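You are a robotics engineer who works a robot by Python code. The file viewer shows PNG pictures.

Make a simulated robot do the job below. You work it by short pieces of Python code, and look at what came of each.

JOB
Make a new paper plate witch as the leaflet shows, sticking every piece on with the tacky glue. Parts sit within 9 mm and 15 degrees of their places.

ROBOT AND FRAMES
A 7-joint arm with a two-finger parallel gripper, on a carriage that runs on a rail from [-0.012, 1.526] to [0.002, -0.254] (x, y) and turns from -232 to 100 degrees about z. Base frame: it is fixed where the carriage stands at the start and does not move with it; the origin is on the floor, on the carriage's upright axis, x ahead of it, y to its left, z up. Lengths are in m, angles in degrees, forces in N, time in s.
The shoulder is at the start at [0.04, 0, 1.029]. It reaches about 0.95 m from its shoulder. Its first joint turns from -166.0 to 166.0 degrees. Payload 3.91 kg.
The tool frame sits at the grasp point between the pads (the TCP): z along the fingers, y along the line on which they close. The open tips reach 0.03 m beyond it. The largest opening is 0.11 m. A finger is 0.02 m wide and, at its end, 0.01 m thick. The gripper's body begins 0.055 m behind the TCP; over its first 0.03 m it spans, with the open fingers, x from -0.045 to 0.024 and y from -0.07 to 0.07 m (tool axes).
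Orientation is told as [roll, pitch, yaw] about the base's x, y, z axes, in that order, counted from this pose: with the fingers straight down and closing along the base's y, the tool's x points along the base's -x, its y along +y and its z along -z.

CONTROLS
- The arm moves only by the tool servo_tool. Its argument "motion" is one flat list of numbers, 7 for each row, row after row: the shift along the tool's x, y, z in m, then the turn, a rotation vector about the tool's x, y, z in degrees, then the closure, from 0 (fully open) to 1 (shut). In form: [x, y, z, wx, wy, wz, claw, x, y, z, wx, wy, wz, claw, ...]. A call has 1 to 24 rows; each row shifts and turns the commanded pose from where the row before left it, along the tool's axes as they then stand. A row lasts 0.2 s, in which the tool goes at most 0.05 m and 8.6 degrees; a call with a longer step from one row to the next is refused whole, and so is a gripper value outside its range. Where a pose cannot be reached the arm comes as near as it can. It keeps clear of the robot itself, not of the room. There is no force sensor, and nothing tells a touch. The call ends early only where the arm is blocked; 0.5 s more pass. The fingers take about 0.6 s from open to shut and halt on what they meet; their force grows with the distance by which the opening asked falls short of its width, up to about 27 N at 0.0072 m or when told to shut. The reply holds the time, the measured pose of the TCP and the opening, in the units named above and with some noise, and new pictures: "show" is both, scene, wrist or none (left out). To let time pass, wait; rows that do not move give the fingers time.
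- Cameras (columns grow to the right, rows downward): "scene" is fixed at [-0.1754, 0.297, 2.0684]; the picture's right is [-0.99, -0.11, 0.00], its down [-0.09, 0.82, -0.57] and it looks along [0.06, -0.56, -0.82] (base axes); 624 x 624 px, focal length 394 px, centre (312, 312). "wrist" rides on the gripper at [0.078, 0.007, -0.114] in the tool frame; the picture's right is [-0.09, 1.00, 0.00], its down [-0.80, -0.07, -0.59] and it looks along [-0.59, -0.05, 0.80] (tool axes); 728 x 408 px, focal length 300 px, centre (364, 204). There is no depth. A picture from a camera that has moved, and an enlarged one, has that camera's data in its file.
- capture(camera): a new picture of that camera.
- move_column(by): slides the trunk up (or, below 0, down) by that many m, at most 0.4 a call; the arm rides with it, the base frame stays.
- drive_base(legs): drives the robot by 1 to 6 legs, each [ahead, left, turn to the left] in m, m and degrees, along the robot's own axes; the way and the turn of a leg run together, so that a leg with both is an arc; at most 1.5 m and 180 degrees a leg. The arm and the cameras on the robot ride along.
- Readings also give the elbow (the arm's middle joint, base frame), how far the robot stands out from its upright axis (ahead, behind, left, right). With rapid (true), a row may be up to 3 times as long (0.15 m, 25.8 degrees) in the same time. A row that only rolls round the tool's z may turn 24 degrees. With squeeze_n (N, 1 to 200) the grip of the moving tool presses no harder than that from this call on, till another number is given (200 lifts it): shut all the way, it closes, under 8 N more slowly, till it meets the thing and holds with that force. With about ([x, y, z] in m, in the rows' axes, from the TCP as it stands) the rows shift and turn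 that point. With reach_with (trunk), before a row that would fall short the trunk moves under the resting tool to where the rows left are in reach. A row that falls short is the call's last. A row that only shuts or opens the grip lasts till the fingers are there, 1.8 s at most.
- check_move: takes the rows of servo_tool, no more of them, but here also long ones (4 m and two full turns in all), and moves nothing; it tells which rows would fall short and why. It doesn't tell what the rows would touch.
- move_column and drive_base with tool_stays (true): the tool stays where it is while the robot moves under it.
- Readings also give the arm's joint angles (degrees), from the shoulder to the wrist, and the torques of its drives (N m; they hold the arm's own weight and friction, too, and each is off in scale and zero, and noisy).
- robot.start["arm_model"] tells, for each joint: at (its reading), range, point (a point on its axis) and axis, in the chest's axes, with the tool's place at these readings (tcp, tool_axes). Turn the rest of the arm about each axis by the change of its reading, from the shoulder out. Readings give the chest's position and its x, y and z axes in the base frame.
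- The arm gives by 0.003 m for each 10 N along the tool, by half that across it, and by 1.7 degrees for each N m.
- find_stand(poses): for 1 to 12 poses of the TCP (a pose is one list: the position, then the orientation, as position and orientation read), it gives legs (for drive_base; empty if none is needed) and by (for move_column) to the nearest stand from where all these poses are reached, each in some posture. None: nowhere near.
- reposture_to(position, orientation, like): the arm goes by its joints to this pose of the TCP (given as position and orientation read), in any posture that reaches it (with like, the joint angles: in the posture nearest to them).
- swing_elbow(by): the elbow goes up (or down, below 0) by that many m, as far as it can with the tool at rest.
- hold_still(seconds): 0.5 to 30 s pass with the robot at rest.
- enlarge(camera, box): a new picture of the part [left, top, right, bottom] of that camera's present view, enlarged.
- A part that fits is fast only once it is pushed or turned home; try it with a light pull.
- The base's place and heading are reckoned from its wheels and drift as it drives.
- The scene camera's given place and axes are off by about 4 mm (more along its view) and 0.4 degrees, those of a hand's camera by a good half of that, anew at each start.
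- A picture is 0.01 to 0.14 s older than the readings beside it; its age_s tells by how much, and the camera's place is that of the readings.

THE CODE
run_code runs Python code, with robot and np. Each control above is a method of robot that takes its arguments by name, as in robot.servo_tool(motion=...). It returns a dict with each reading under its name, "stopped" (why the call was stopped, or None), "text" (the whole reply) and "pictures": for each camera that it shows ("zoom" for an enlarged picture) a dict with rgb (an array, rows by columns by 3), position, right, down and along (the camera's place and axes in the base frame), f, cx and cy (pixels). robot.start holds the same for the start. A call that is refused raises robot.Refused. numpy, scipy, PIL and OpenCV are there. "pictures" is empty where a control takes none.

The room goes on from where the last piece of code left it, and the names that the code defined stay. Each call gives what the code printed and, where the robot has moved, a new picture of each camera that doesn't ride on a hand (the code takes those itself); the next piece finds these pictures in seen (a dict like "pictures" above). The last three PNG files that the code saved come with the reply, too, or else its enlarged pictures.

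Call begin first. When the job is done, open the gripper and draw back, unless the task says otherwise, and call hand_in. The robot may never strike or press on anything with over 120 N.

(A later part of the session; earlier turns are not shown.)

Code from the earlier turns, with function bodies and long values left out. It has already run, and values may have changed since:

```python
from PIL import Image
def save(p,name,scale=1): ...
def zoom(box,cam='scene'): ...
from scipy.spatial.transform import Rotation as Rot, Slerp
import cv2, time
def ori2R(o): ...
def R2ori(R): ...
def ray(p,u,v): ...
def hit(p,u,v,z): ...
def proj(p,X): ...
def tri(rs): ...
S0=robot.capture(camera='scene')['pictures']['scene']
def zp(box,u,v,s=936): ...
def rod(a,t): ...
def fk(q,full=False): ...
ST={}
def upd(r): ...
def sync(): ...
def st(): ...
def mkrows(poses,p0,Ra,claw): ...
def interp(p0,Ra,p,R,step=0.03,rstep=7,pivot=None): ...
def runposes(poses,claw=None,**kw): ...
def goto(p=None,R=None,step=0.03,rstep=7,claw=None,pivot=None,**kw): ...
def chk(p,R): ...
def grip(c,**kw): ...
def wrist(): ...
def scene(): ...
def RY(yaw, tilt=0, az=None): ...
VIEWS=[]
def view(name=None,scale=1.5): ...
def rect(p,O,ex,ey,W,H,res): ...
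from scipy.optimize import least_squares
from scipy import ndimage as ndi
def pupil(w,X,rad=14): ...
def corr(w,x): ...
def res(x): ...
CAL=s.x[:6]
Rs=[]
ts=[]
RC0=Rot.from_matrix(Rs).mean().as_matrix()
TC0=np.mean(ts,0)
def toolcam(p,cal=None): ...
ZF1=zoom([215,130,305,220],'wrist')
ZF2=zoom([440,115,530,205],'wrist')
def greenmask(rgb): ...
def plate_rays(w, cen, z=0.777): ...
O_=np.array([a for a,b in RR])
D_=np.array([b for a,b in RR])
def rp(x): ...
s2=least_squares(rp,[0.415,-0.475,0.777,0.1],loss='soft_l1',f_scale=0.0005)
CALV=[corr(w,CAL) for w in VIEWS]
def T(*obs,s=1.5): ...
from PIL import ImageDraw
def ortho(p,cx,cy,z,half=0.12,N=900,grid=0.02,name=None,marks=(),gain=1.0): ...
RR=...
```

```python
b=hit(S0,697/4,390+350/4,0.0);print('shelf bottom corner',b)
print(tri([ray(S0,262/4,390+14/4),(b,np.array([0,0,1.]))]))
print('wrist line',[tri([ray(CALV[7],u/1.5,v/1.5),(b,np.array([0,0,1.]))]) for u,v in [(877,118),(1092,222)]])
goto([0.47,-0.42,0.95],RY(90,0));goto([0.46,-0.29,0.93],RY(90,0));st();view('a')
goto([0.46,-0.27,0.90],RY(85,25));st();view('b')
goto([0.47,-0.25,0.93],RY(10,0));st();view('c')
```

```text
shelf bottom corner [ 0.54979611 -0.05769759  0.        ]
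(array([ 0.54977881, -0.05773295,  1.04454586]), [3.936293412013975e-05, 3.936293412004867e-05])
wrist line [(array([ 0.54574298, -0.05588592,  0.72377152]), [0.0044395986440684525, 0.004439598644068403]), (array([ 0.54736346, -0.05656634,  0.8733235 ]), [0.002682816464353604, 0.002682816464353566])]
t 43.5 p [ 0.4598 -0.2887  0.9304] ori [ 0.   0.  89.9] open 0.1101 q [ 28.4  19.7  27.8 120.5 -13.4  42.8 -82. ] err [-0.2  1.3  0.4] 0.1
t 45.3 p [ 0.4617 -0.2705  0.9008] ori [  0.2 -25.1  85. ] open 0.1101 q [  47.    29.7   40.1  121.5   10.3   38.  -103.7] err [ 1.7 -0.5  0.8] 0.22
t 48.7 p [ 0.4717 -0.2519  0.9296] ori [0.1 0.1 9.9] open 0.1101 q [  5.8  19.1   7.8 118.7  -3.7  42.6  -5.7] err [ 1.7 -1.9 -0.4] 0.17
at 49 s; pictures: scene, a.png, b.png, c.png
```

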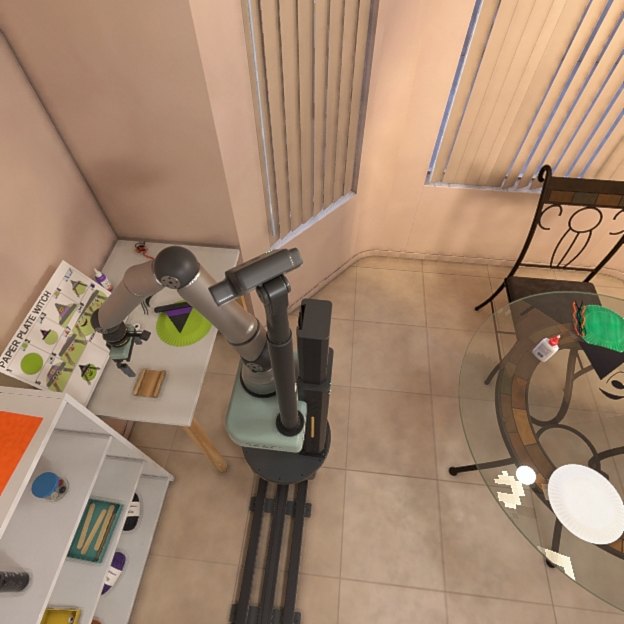

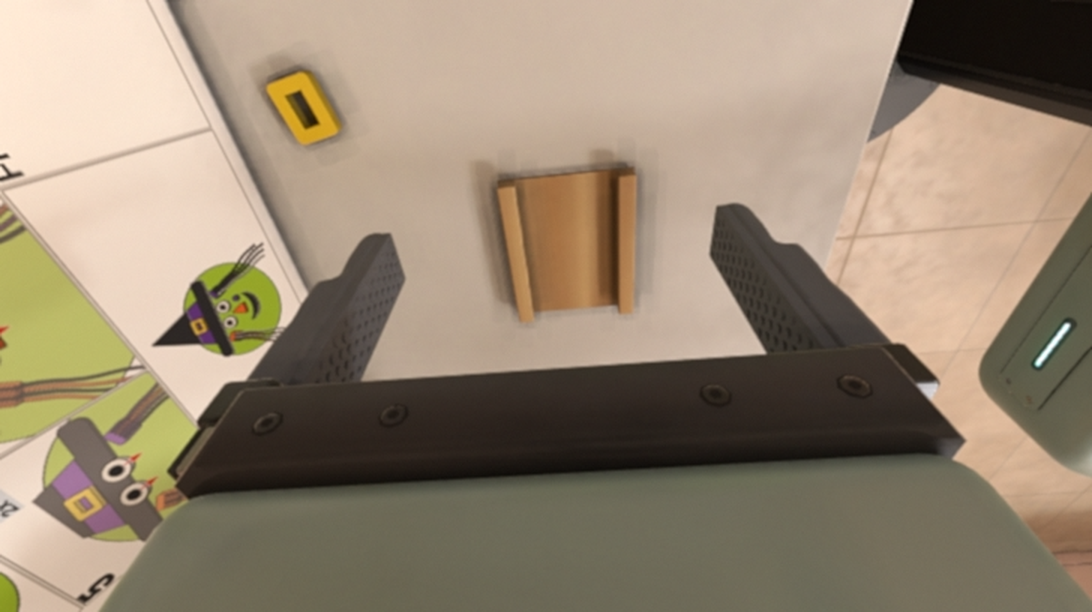

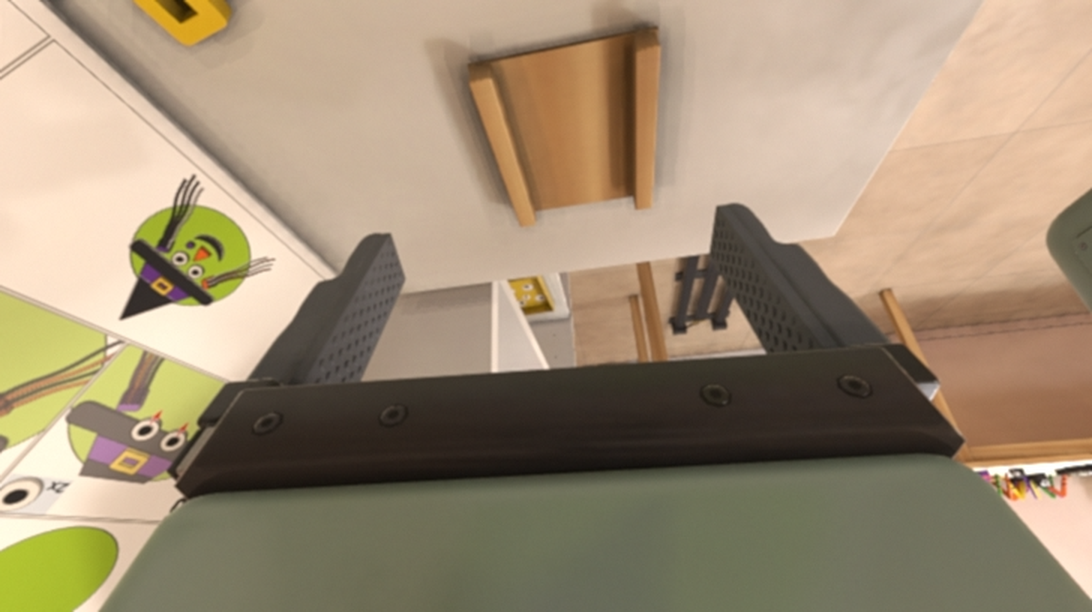

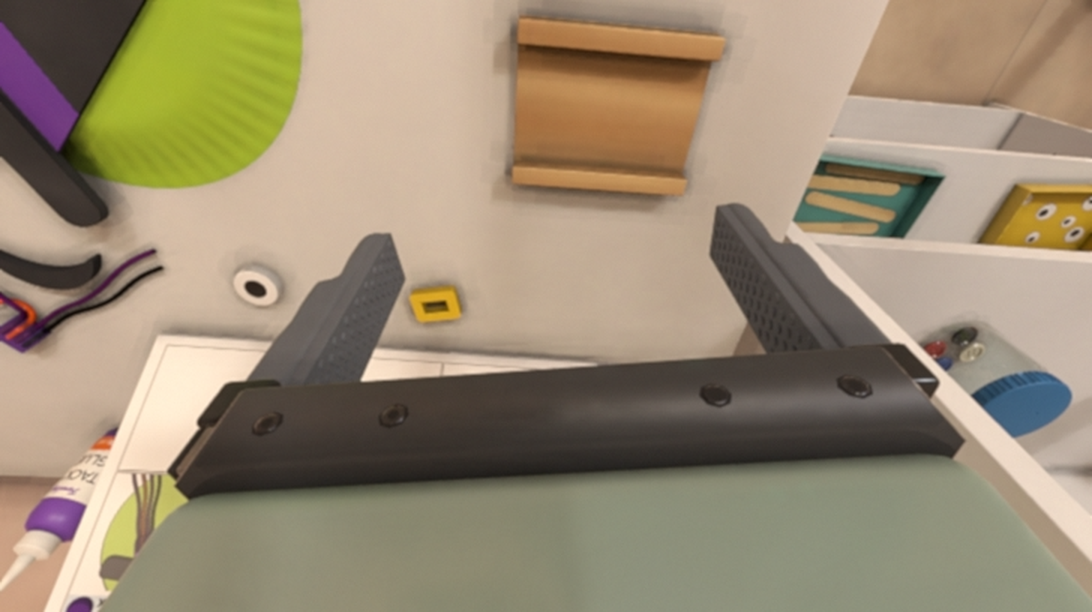

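```python
print(len(VIEWS))
print('+x rail, -y end outer top',T((15,498,188),(16,469,81),(17,513,184)))
print('+x rail, -y end inner top',T((15,515,186),(16,492,77),(17,513,170)))
print('+x rail, +y end outer top',T((15,521,323),(16,521,227),(17,685,194)))
print('+x rail, +y end inner top',T((15,534,322),(16,536,225),(17,687,181)))
print('-x rail, -y end outer top',T((15,636,174),(16,660,44),(17,519,22)))
print('-x rail, -y end inner top',T((15,619,176),(16,636,48),(17,518,43)))
print('-x rail, +y end outer top',T((15,633,313),(16,652,208),(17,725,40)))
print('-x rail, +y end inner top',T((15,619,314),(16,636,210),(17,721,60)))
print('floor +y, -x',T((16,634,194),(17,710,61),(15,618,305)))
print('nozzle',T((2,676,305),(3,1005,280),(1,390,379)))
goto([0.55,-0.45,0.97],RY(0,10));goto([0.62,-0.64,0.93],RY(0,38));st();w=view('a');w=corr(w,CAL)
c=proj(w,[0.768,-0.608,0.84]);print(c)
ZB1=corr(zoom([int(c[0]-85),int(c[1]-85),int(c[0]+85),int(c[1]+85)],'wrist'),CAL);save(ZB1,'b.png',1.5)
```

```text
18
+x rail, -y end outer top (array([ 0.4917, -0.2699,  0.7905]), array([1.7, 0.5, 1.3]))
+x rail, -y end inner top (array([ 0.482 , -0.2705,  0.7921]), array([2.2, 0.1, 2.3]))
+x rail, +y end outer top (array([ 0.4905, -0.1688,  0.7892]), array([1.5, 1.2, 0.5]))
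+x rail, +y end inner top (array([ 0.4812, -0.1707,  0.7914]), array([1.6, 0.6, 1.1]))
-x rail, -y end outer top (array([ 0.4124, -0.2707,  0.7905]), array([1.9, 0.5, 1.5]))
-x rail, -y end inner top (array([ 0.4216, -0.2705,  0.7898]), array([1.4, 0.6, 0.9]))
-x rail, +y end outer top (array([ 0.4114, -0.1714,  0.7911]), array([1.7, 0.7, 1.1]))
-x rail, +y end inner top (array([ 0.4205, -0.1699,  0.7893]), array([1.5, 0.8, 0.7]))
floor +y, -x (array([ 0.4209, -0.1723,  0.7804]), array([0.5, 1.9, 1.8]))
nozzle (array([ 0.7698, -0.6081,  0.906 ]), array([1.2, 1.1, 2. ]))
t 53.3 p [ 0.6215 -0.6399  0.9286] ori [  0.1 -38.   -0.1] open 0.1101 q [ 55.3  44.9  23.2  85.4  20.9  24.3 -59.4] err [ 1.5  0.1 -1.4] 0.09
[405.04083669 151.90709066]
at 54 s; pictures: scene, a.png, b.png
```

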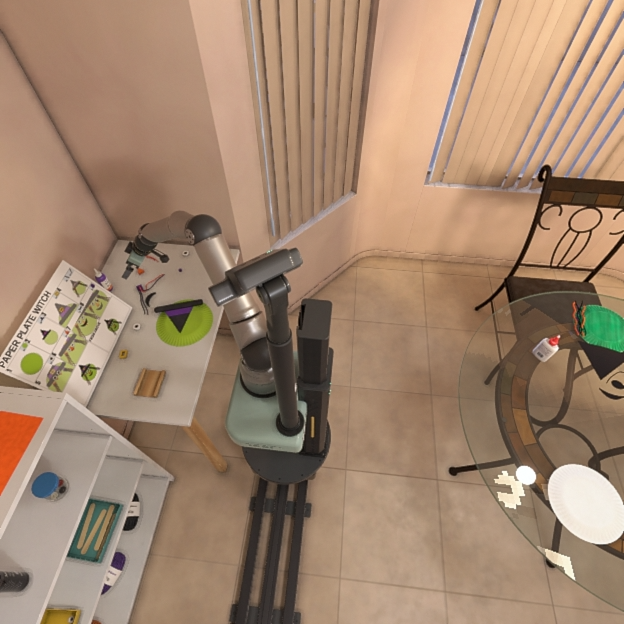

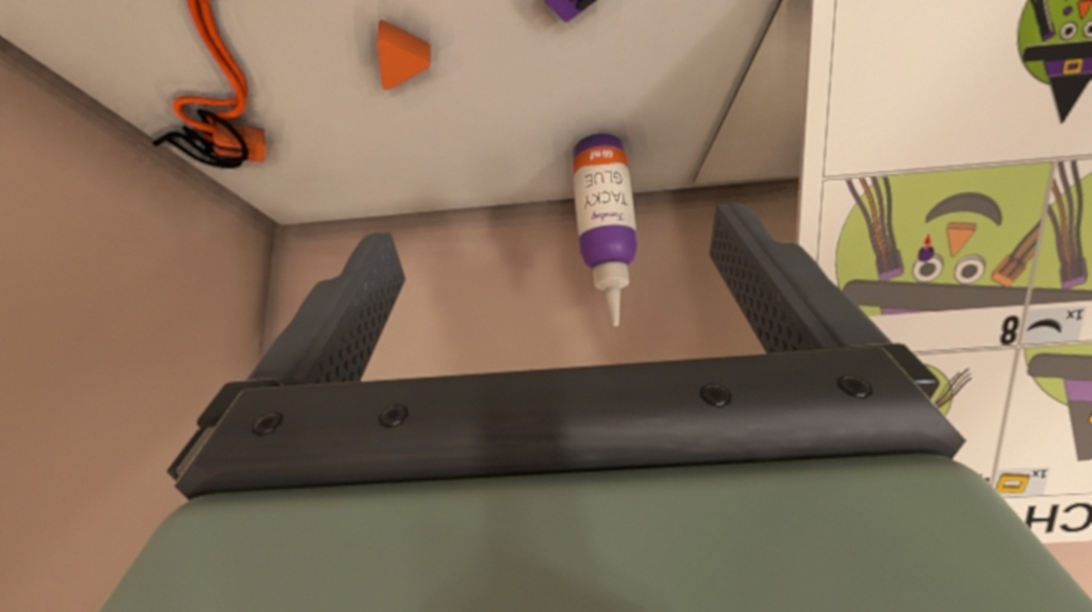

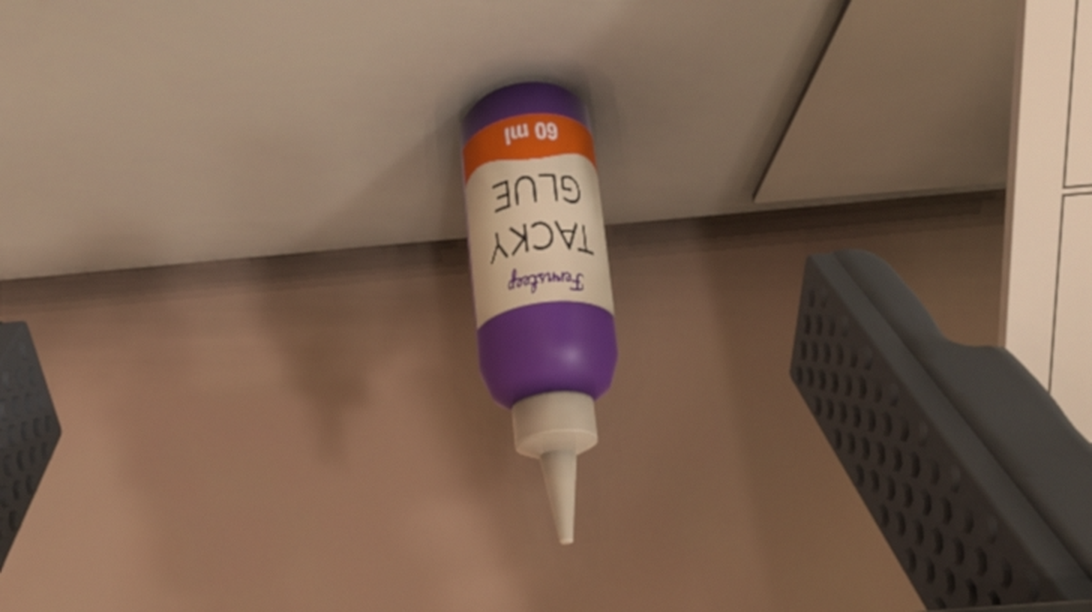

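```python
X,e=tri([ray(ZB1,566/1.5,543/1.5),ray(corr(VIEWS[2],CAL),676/1.5,305/1.5),ray(corr(VIEWS[3],CAL),1005/1.5,280/1.5)]);print(X,e)
BOT=X[:2].copy()
def prof(p,u,v):
    o,d=ray(p,u/1.5,v/1.5);t=((BOT-o[:2])@d[:2])/(d[:2]@d[:2]);Q=o+t*d;return (Q[:2]-BOT).round(4),Q[2].round(4)
for u,v in [(461,125),(590,110),(478,350),(618,345),(490,388),(610,384),(513,408),(595,402),(514,440),(598,436),(540,456),(577,452)]: print(prof(ZB1,u,v))
goto([0.64,-0.765,0.87],RY(-40,35));st();w=corr(view('a'),CAL)
c=proj(w,[0.715,-0.83,0.785]);print(c)
ZH1=corr(zoom([int(c[0]-40),int(c[1]-45),int(c[0]+40),int(c[1]+35)],'wrist'),CAL);save(ZH1,'b.png',1.5)
ortho(ZH1,0.715,-0.835,0.786,0.05,grid=0.01,name='c',gain=1.3)
```

```text
[ 0.76642126 -0.60858264  0.90633136] [0.0007178000697511617, 0.00014817087408001235, 0.0005716361570083173]
(array([ 0.0006, -0.0185]), np.float64(0.7801))
(array([-0.0031,  0.0183]), np.float64(0.7817))
(array([ 0.0006, -0.019 ]), np.float64(0.8508))
(array([-0.0031,  0.0181]), np.float64(0.8543))
(array([ 0.0007, -0.0167]), np.float64(0.8621))
(array([-0.0023,  0.0149]), np.float64(0.8649))
(array([ 0.0007, -0.011 ]), np.float64(0.8683))
(array([-0.0015,  0.0105]), np.float64(0.8693))
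(array([ 0.0007, -0.0115]), np.float64(0.8774))
(array([-0.0014,  0.0103]), np.float64(0.8788))
(array([ 0.0004, -0.0051]), np.float64(0.8824))
(array([-0.0005,  0.0045]), np.float64(0.8824))
t 55.5 p [ 0.6423 -0.7652  0.8711] ori [ -0.  -34.8 -39.9] open 0.1101 q [ 33.8  58.9 -12.8  63.7  23.   24.5 -15.4] err [ 2.3 -0.2  1.1] 0.22
[367.0564257  142.17702272]
at 56 s; pictures: scene, a.png, b.png, c.png
```

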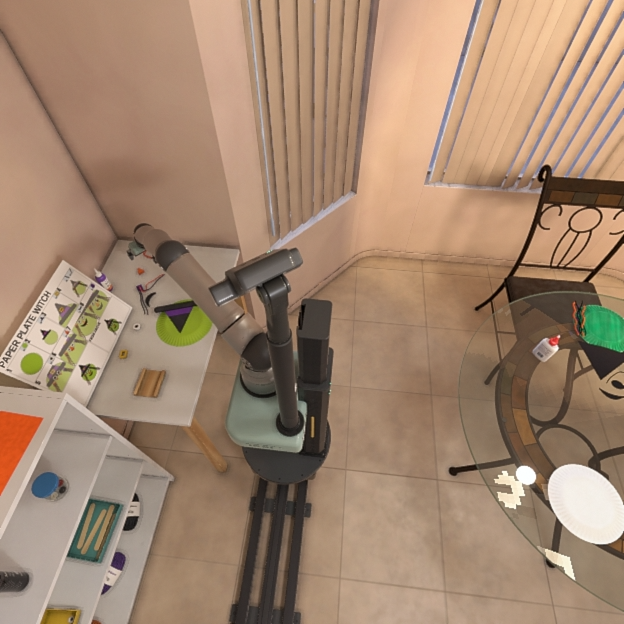

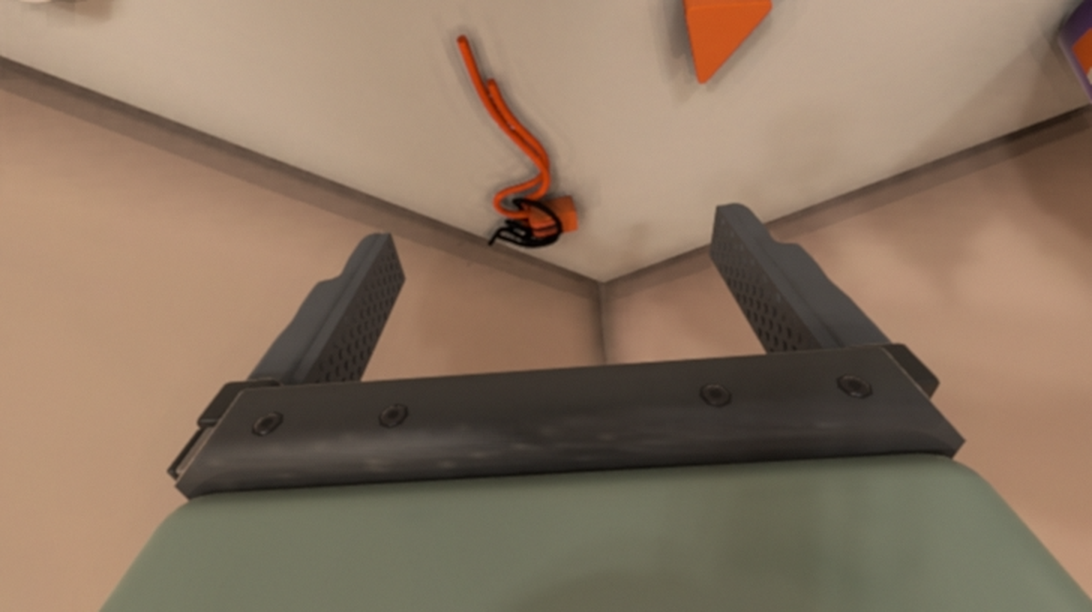

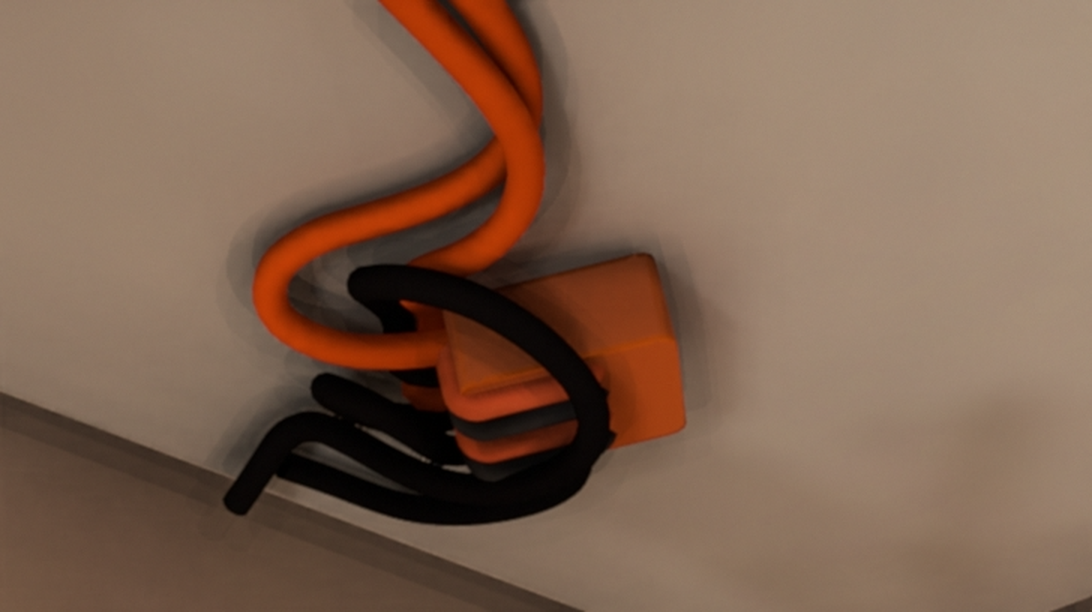

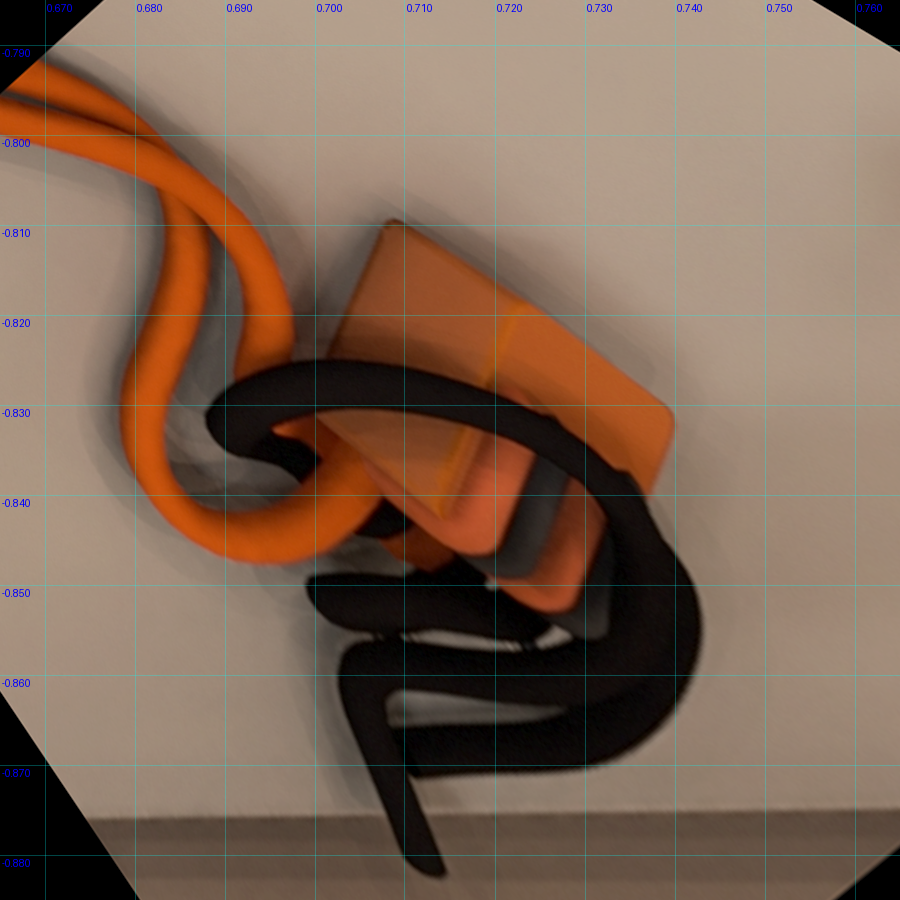

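```python
r=robot.capture(camera='wrist');print([k for k in r], r['text'])
def meas(n=5):
    ps=[];Rs=[]
    for i in range(n):
        w=wrist();Rc=np.array([w['right'],w['down'],w['along']]).T
        Rs.append(Rc);ps.append(w['position'])
    Rc=Rot.from_matrix(Rs).mean().as_matrix();pc=np.mean(ps,0);R=Rc@RC0.T
    ST['mp']=pc-R@TC0;ST['mR']=R;ST['sd']=np.std(ps,0)
    return w,pc,Rc
def withpose(w,pc,Rc):
    w=dict(w);w['position']=pc;w['right'],w['down'],w['along']=Rc.T;w=corr(w,CAL);w['tp']=ST['mp'].copy();w['tR']=ST['mR'].copy();return w
def look(name=None,scale=1.5,n=5):
    w,pc,Rc=meas(n);ST['pc']=pc;ST['Rc']=Rc;w=withpose(w,pc,Rc)
    if name: save(w,name+'.png',scale)
    ST['w']=w
    return w
def wz(X=None,half=45,name=None,box=None):
    if box is None:
        c=proj(ST['w'],X);c=np.clip(c,[half*728/408,half],[728-half*728/408,408-half]);box=[int(c[0]-half),int(c[1]-half),int(c[0]+half),int(c[1]+half)]
    z=withpose(zoom(box,'wrist'),ST['pc'],ST['Rc'])
    if name: save(z,name+'.png',1.5)
    return z
def opn(w): return float(np.clip(1-w/0.11,0,1))
goto([0.58,-0.68,0.93],RY(-20,15));goto([0.447,-0.545,0.88],RY(19.5,0),claw=opn(0.05));st()
w=look('a');print(ST['mp'],ST['sd'],R2ori(ST['mR']),ST['t'])
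ortho(w,0.45,-0.52,0.796,0.11,name='b',gain=1.5)
ortho(CALV[14],0.45,-0.52,0.796,0.11,name='c',gain=1.5)
```

```text
['stopped', 'text', 'taken', 'pictures'] taken
t 59.9 p [ 0.4485 -0.5436  0.8796] ori [-0.1 -0.2 19.5] open 0.0503 q [ 33.3  31.9  -2.5 107.4   2.1  40.6 -56.4] err [ 1.5  1.4 -0.4] 0.22
[ 0.44765302 -0.54337418  0.87890462] [0. 0. 0.] [-0.03360903 -0.0908605  19.45069458] 59.9
at 60 s; pictures: scene, a.png, b.png, c.png
```

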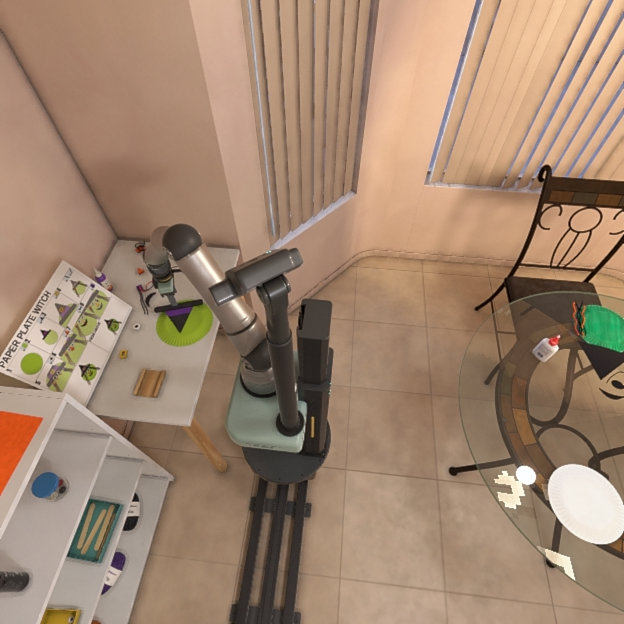

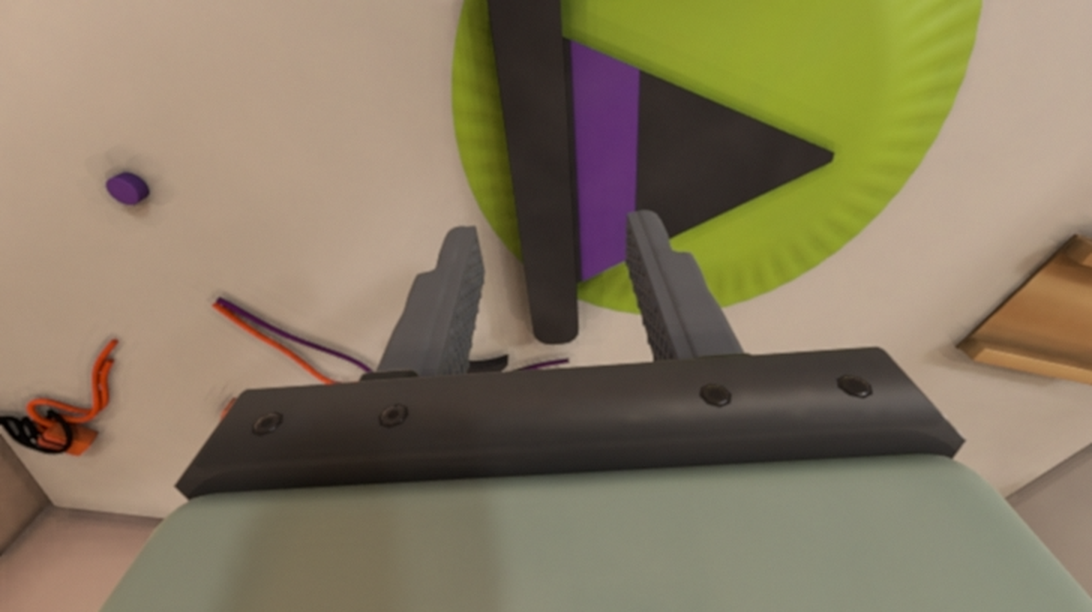

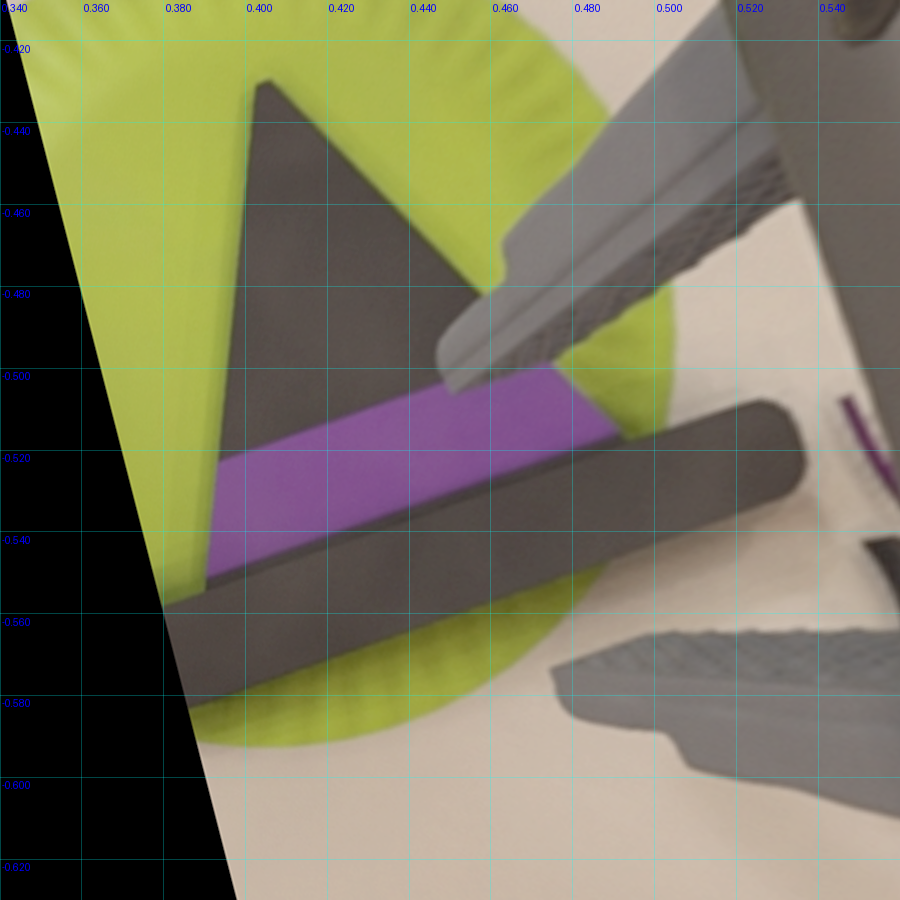

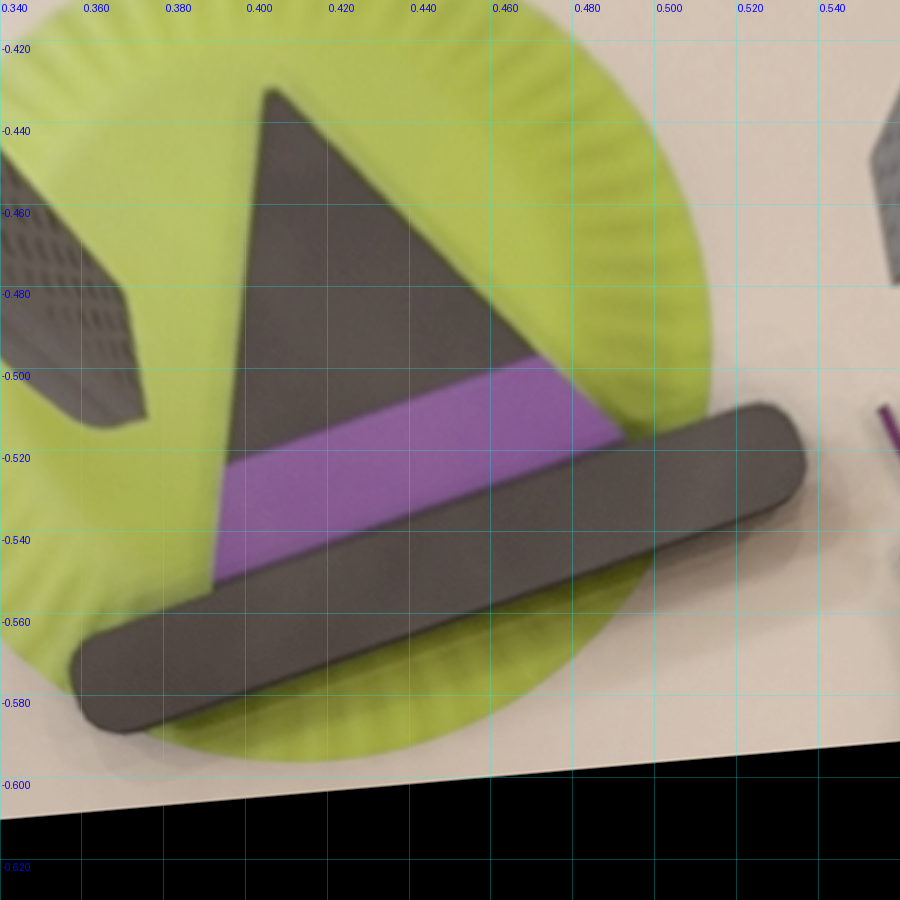

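```python
def meas(n=3):
    ps=[];Rs=[];w=None
    for i in range(n):
        if i>0 or n>1: upd(robot.hold_still(seconds=0.5))
        w=wrist();Rc=np.array([w['right'],w['down'],w['along']]).T;R=Rc@RC0.T
        Rs+=[R,ST['R']];ps+=[w['position']-R@TC0,ST['p']]
    R=Rot.from_matrix(Rs).mean().as_matrix();p=np.mean(ps,0)
    ST['mp']=p;ST['mR']=R;ST['sd']=np.std(ps,0)
    return w,p+R@TC0,R@RC0
def look(name=None,scale=1.5,n=3):
    w,pc,Rc=meas(n);ST['pc']=pc;ST['Rc']=Rc;w=withpose(w,pc,Rc)
    if name: save(w,name+'.png',scale)
    ST['w']=w
    return w
def tip(p,R): return np.array(p,float)-0.03*R[:,2]   # TCP for a fingertip place
def mtip(): return ST['mp']+0.03*ST['mR'][:,2]
Rh=RY(19.7)
goto(tip([0.447,-0.548,0.805],Rh),Rh,step=0.015,claw=opn(0.04))
for k in range(3):
    meas(3);print(mtip().round(4),(ST['sd']*1000).round(2),R2ori(ST['mR']).round(2),((ST['mp']-ST['cp'])*1000).round(1))
w=look();wz([0.447,-0.548,0.796],60,'a');
```

```text
[ 0.4465 -0.5473  0.8048] [0.71 0.6  0.34] [-0.09  0.19 19.5 ] [-0.4  0.8 -0.2]
[ 0.4465 -0.5473  0.8048] [0.71 0.6  0.34] [-0.09  0.2  19.5 ] [-0.4  0.8 -0.2]
[ 0.4465 -0.5473  0.8048] [0.71 0.6  0.34] [-0.09  0.2  19.5 ] [-0.4  0.8 -0.2]
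at 67 s; pictures: scene, a.png
```

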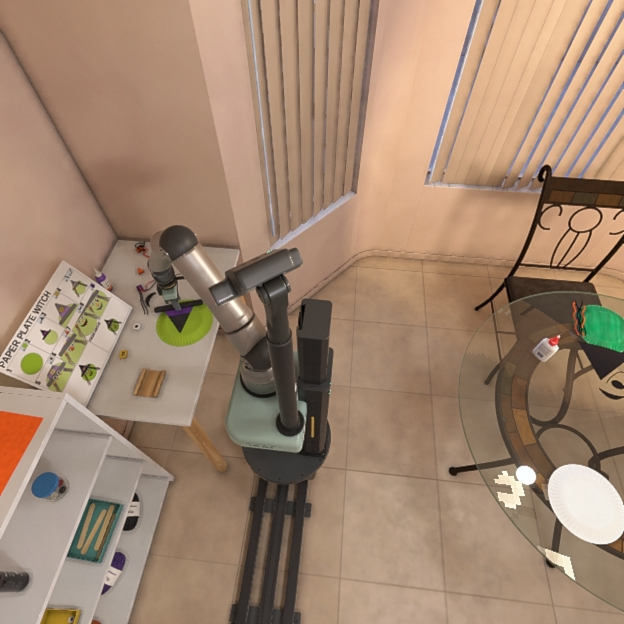

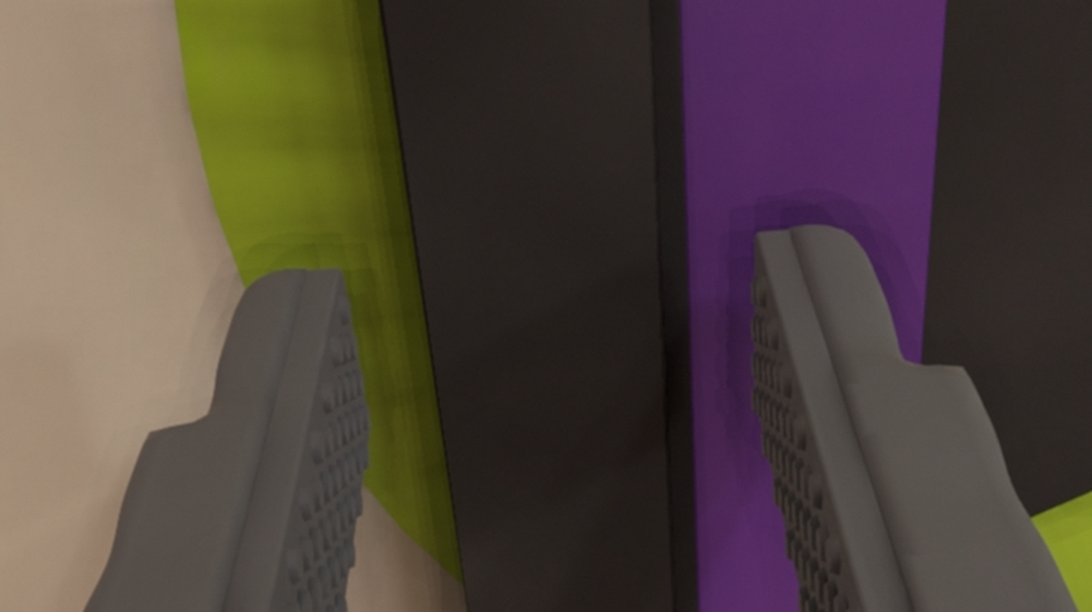

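```python
def meas(n=1):
    w=wrist();Rc=np.array([w['right'],w['down'],w['along']]).T;R=Rc@RC0.T
    R2=Rot.from_matrix([R,ST['R']]).mean().as_matrix();p=(w['position']-R@TC0+ST['p'])/2
    ST['mp']=p;ST['mR']=R2
    return w,p+R2@TC0,R2@RC0
goto(tip([0.447,-0.548,0.7925],Rh),Rh,step=0.004);meas();print(mtip(),ST['tau'])
grip(1.0,squeeze_n=10);st()
w=look();wz([0.447,-0.548,0.796],60,'a')
goto(ST['cp']+[0,0,0.025],step=0.006);st();w=look('b')
save(zoom([140,280,230,370]),'c.png',1.3)
```

```text
[ 0.44570869 -0.54834139  0.79444976] [  0.16 -17.56   0.18  -4.92   0.08  -0.12   0.05]
t 70.6 p [ 0.4462 -0.5494  0.8242] ori [-0.1 -0.1 19.6] open 0.0256 q [ 34.   38.1  -2.  107.6   2.2  34.3 -57. ] err [-0.8 -1.4  1.7] 0.17
t 72.1 p [ 0.4469 -0.5483  0.8489] ori [-0.1 -0.2 19.6] open 0.0257 q [ 33.9  35.2  -2.1 107.6   2.   37.1 -56.8] err [-0.1 -0.3  1.4] 0.25
at 72 s; pictures: scene, a.png, b.png, c.png
```

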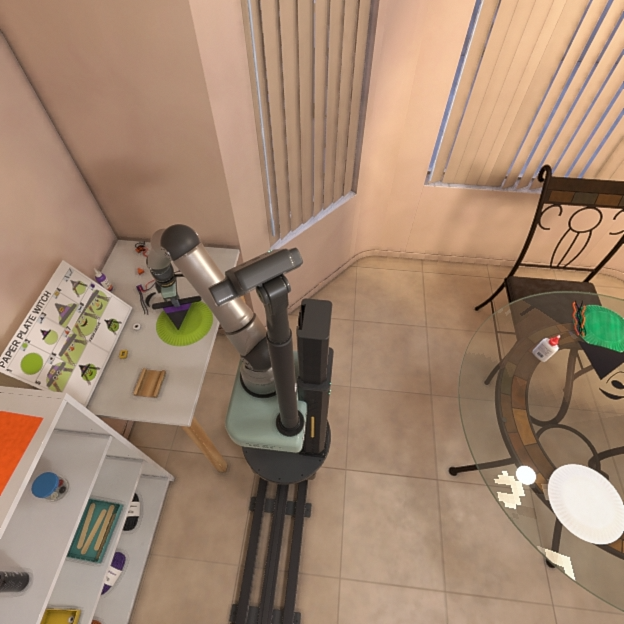

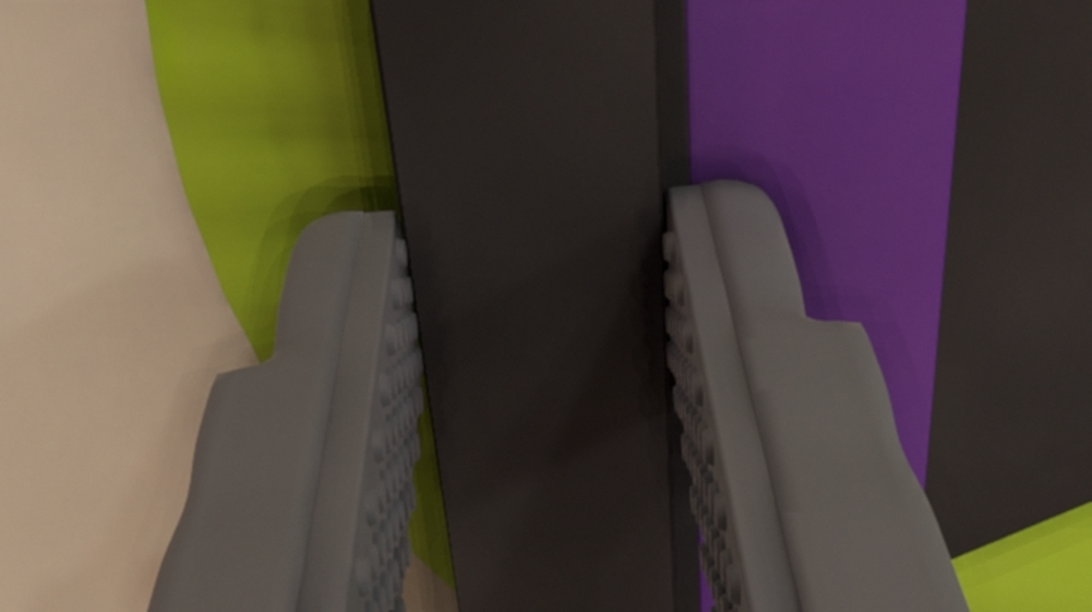

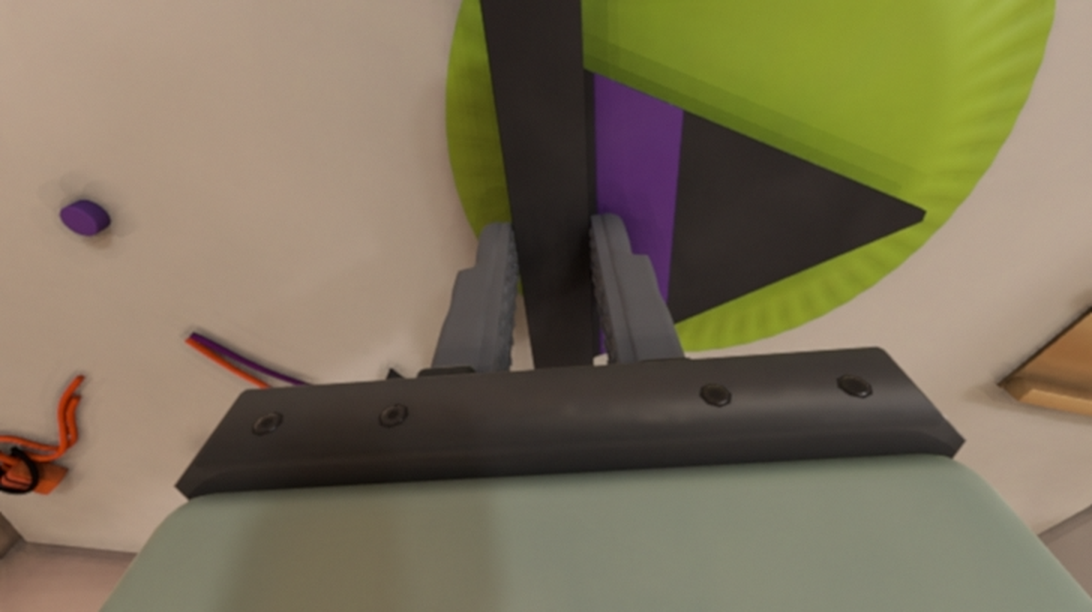

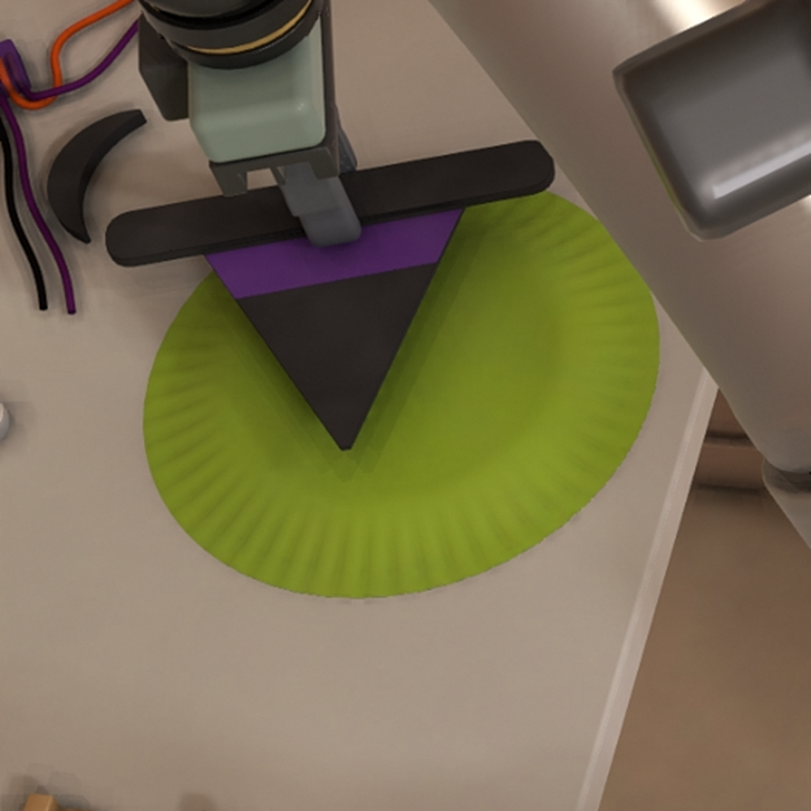

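```python
goto(ST['cp']+[0,0,0.03],step=0.01)
Rh=RY(-90)
goto(tip([0.345,-0.71,0.85],Rh),Rh,step=0.02,rstep=6);st()
goto(tip([0.345,-0.71,0.795],Rh),Rh,step=0.012);st();w=look('a')
save(zoom([160,240,250,330]),'c.png',1.3)
```

```text
t 77.5 p [ 0.3459 -0.7107  0.8815] ori [ -0.3  -0.3 -89.9] open 0.0257 q [ 34.6  40.7 -29.8  97.1  25.   48.8  14.9] err [ 0.9 -0.7  1.5] 0.44
t 78.8 p [ 0.3452 -0.7112  0.8257] ori [ -0.2  -0.2 -89.8] open 0.0257 q [ 36.6  45.9 -26.9  97.5  27.7  43.3  12.9] err [ 0.2 -1.2  0.7] 0.35
at 79 s; pictures: scene, a.png, c.png
```

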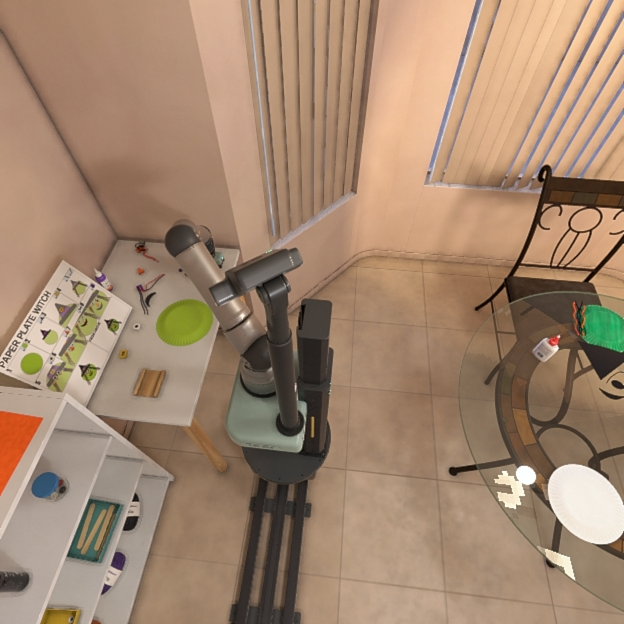

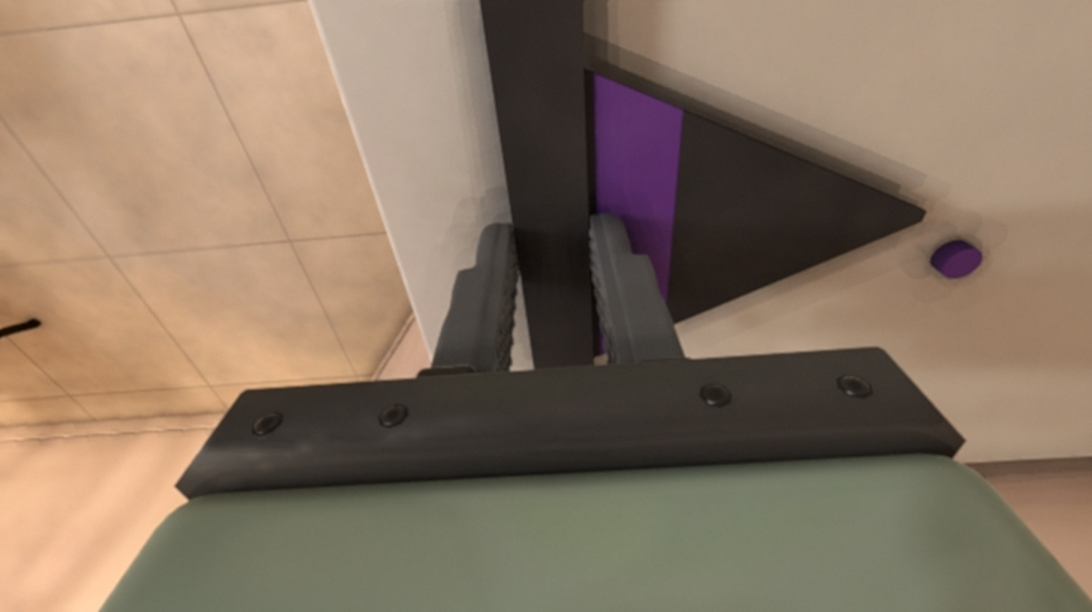

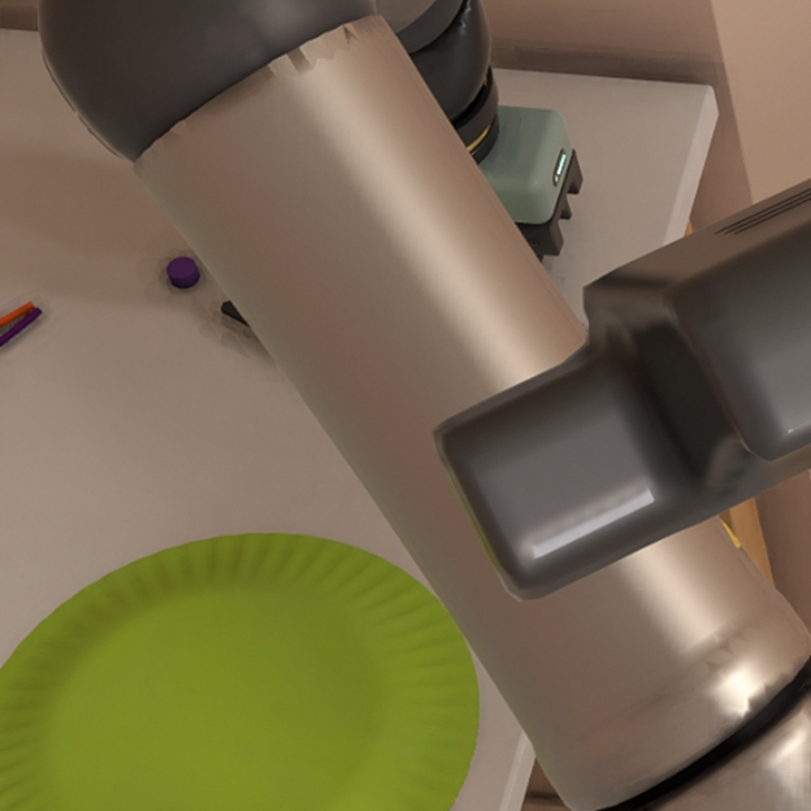

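```python
def Jz():
    p,R,pts,axs=fk(ST['q'],True);return np.array([np.cross(axs[i],p-pts[i]) for i in range(7)])
for z in (0.789,0.786,0.784,0.7825,0.781):
    goto(tip([0.345,-0.71,z],Rh),Rh,step=0.003);meas();print(z,mtip().round(4),ST['tau'])
print(Jz()[:,2].round(3))
w=look('a')
```

```text
0.789 [ 0.3447 -0.7111  0.7894] [ 2.000e-02 -2.068e+01 -2.900e+00 -5.790e+00  8.000e-02 -1.000e-02
  5.000e-02]
0.786 [ 0.3454 -0.7099  0.786 ] [  0.09 -20.53  -2.92  -5.64   0.08  -0.04   0.06]
0.784 [ 0.3459 -0.7103  0.7847] [ -0.05 -20.85  -3.04  -5.61   0.05  -0.03   0.08]
0.7825 [ 0.3448 -0.7103  0.7828] [-1.200e-01 -2.154e+01 -3.100e+00 -5.660e+00 -1.000e-02  6.000e-02
  1.400e-01]
0.781 [ 0.3449 -0.7104  0.7824] [  0.13 -19.59  -2.62  -5.62   0.13  -0.04   0.05]
[-0.    -0.515 -0.129 -0.239 -0.    -0.    -0.   ]
at 82 s; pictures: scene, a.png
```

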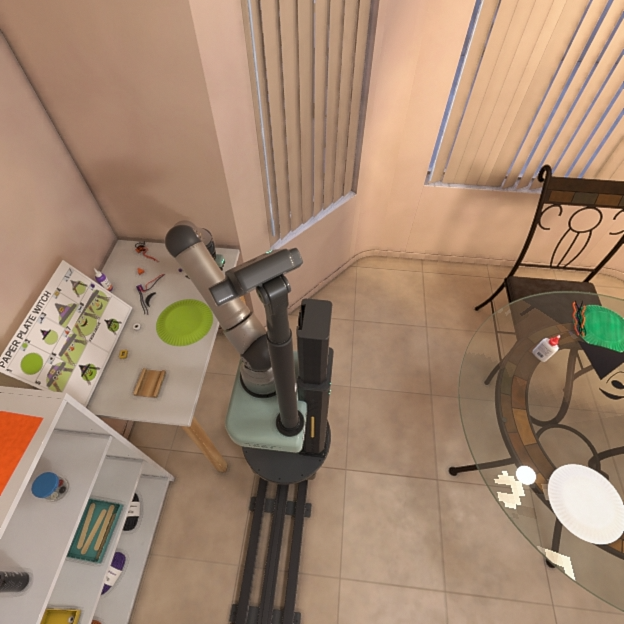

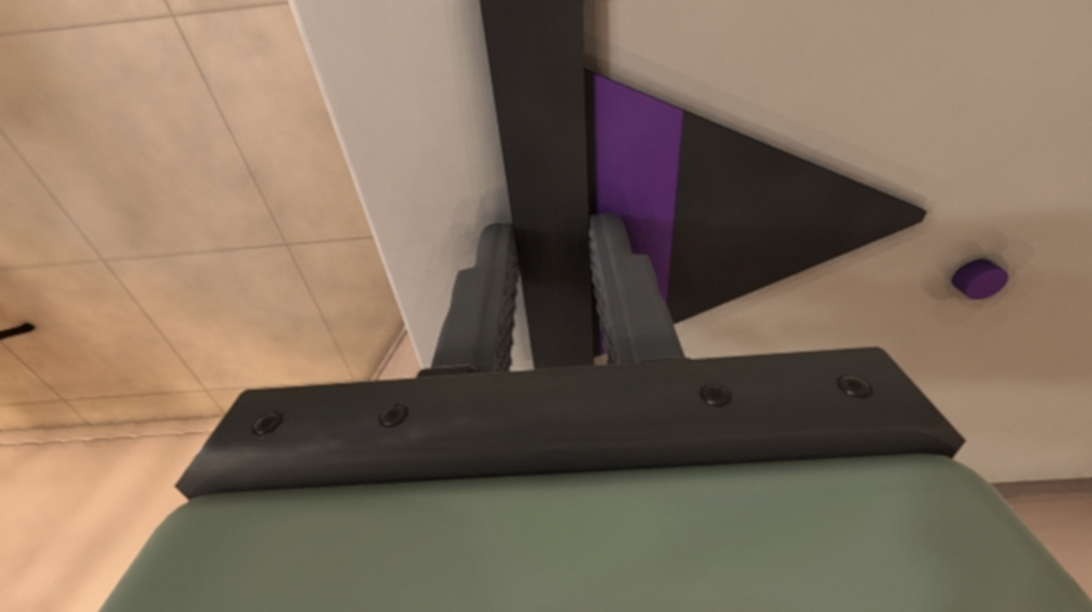

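```python
goto(tip([0.345,-0.71,0.782],Rh),Rh);grip(opn(0.04));goto(ST['cp']+[0,0,0.06],step=0.012)
w=look();ortho(w,0.39,-0.71,0.785,0.11,name='a',gain=1.5)
goto([0.41,-0.50,0.93],Rh,claw=0);w=look('b');WP1=w
def plate_rays(w,cen,z=0.7775):
    rgb=w['rgb'].astype(np.float32);ch=rgb[...,1]-rgb[...,2];out=[]
    for a in np.radians(np.arange(0,360,3)):
        rr=np.linspace(0.102,0.118,49);X=np.c_[cen[0]+rr*np.cos(a),cen[1]+rr*np.sin(a),np.full(49,z)]
        uv=proj(w,X)
        if uv.min()<2 or uv[:,0].max()>rgb.shape[1]-2 or uv[:,1].max()>rgb.shape[0]-2: continue
        f=lambda im:ndi.map_coordinates(im,[uv[:,1]-.5,uv[:,0]-.5],order=1)
        c=f(ch);b=f(rgb[...,2]);g=f(rgb[...,1])
        if c[:6].mean()<55 or c[-6:].mean()>35 or b[-6:].mean()<90 or g.min()<80: continue
        th=(c[:10].mean()+c[-6:].mean())/2;i=np.where(c>th)[0].max()
        if i>=48: continue
        t=(c[i]-th)/(c[i]-c[i+1]);out.append(ray(w,*(uv[i]+(uv[i+1]-uv[i])*t)))
    return out
PC=np.array([0.4074,-0.487])
def fitplate(ws,z=0.7775):
    RR=sum([plate_rays(w,PC,z) for w in ws],[]);O_=np.array([a for a,b in RR]);D_=np.array([b for a,b in RR])
    X=O_+D_*((z-O_[:,2])/D_[:,2])[:,None]
    s=least_squares(lambda x:np.hypot(X[:,0]-x[0],X[:,1]-x[1])-x[2],[*PC,0.11],loss='soft_l1',f_scale=0.0004);return s.x.round(4),len(X),np.median(abs(s.fun)).round(5)
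print(fitplate([w]));print(fitplate([CALV[9]]),fitplate([CALV[14]]))
ortho(w,*PC,0.7885,0.12,name='c')
```

```text
(array([ 0.4083, -0.4859,  0.1102]), 78, np.float64(6e-05))
(array([ 0.4072, -0.4864,  0.1098]), 86, np.float64(6e-05)) (array([ 0.4074, -0.4863,  0.1093]), 71, np.float64(0.0001))
at 86 s; pictures: scene, a.png, b.png, c.png
```

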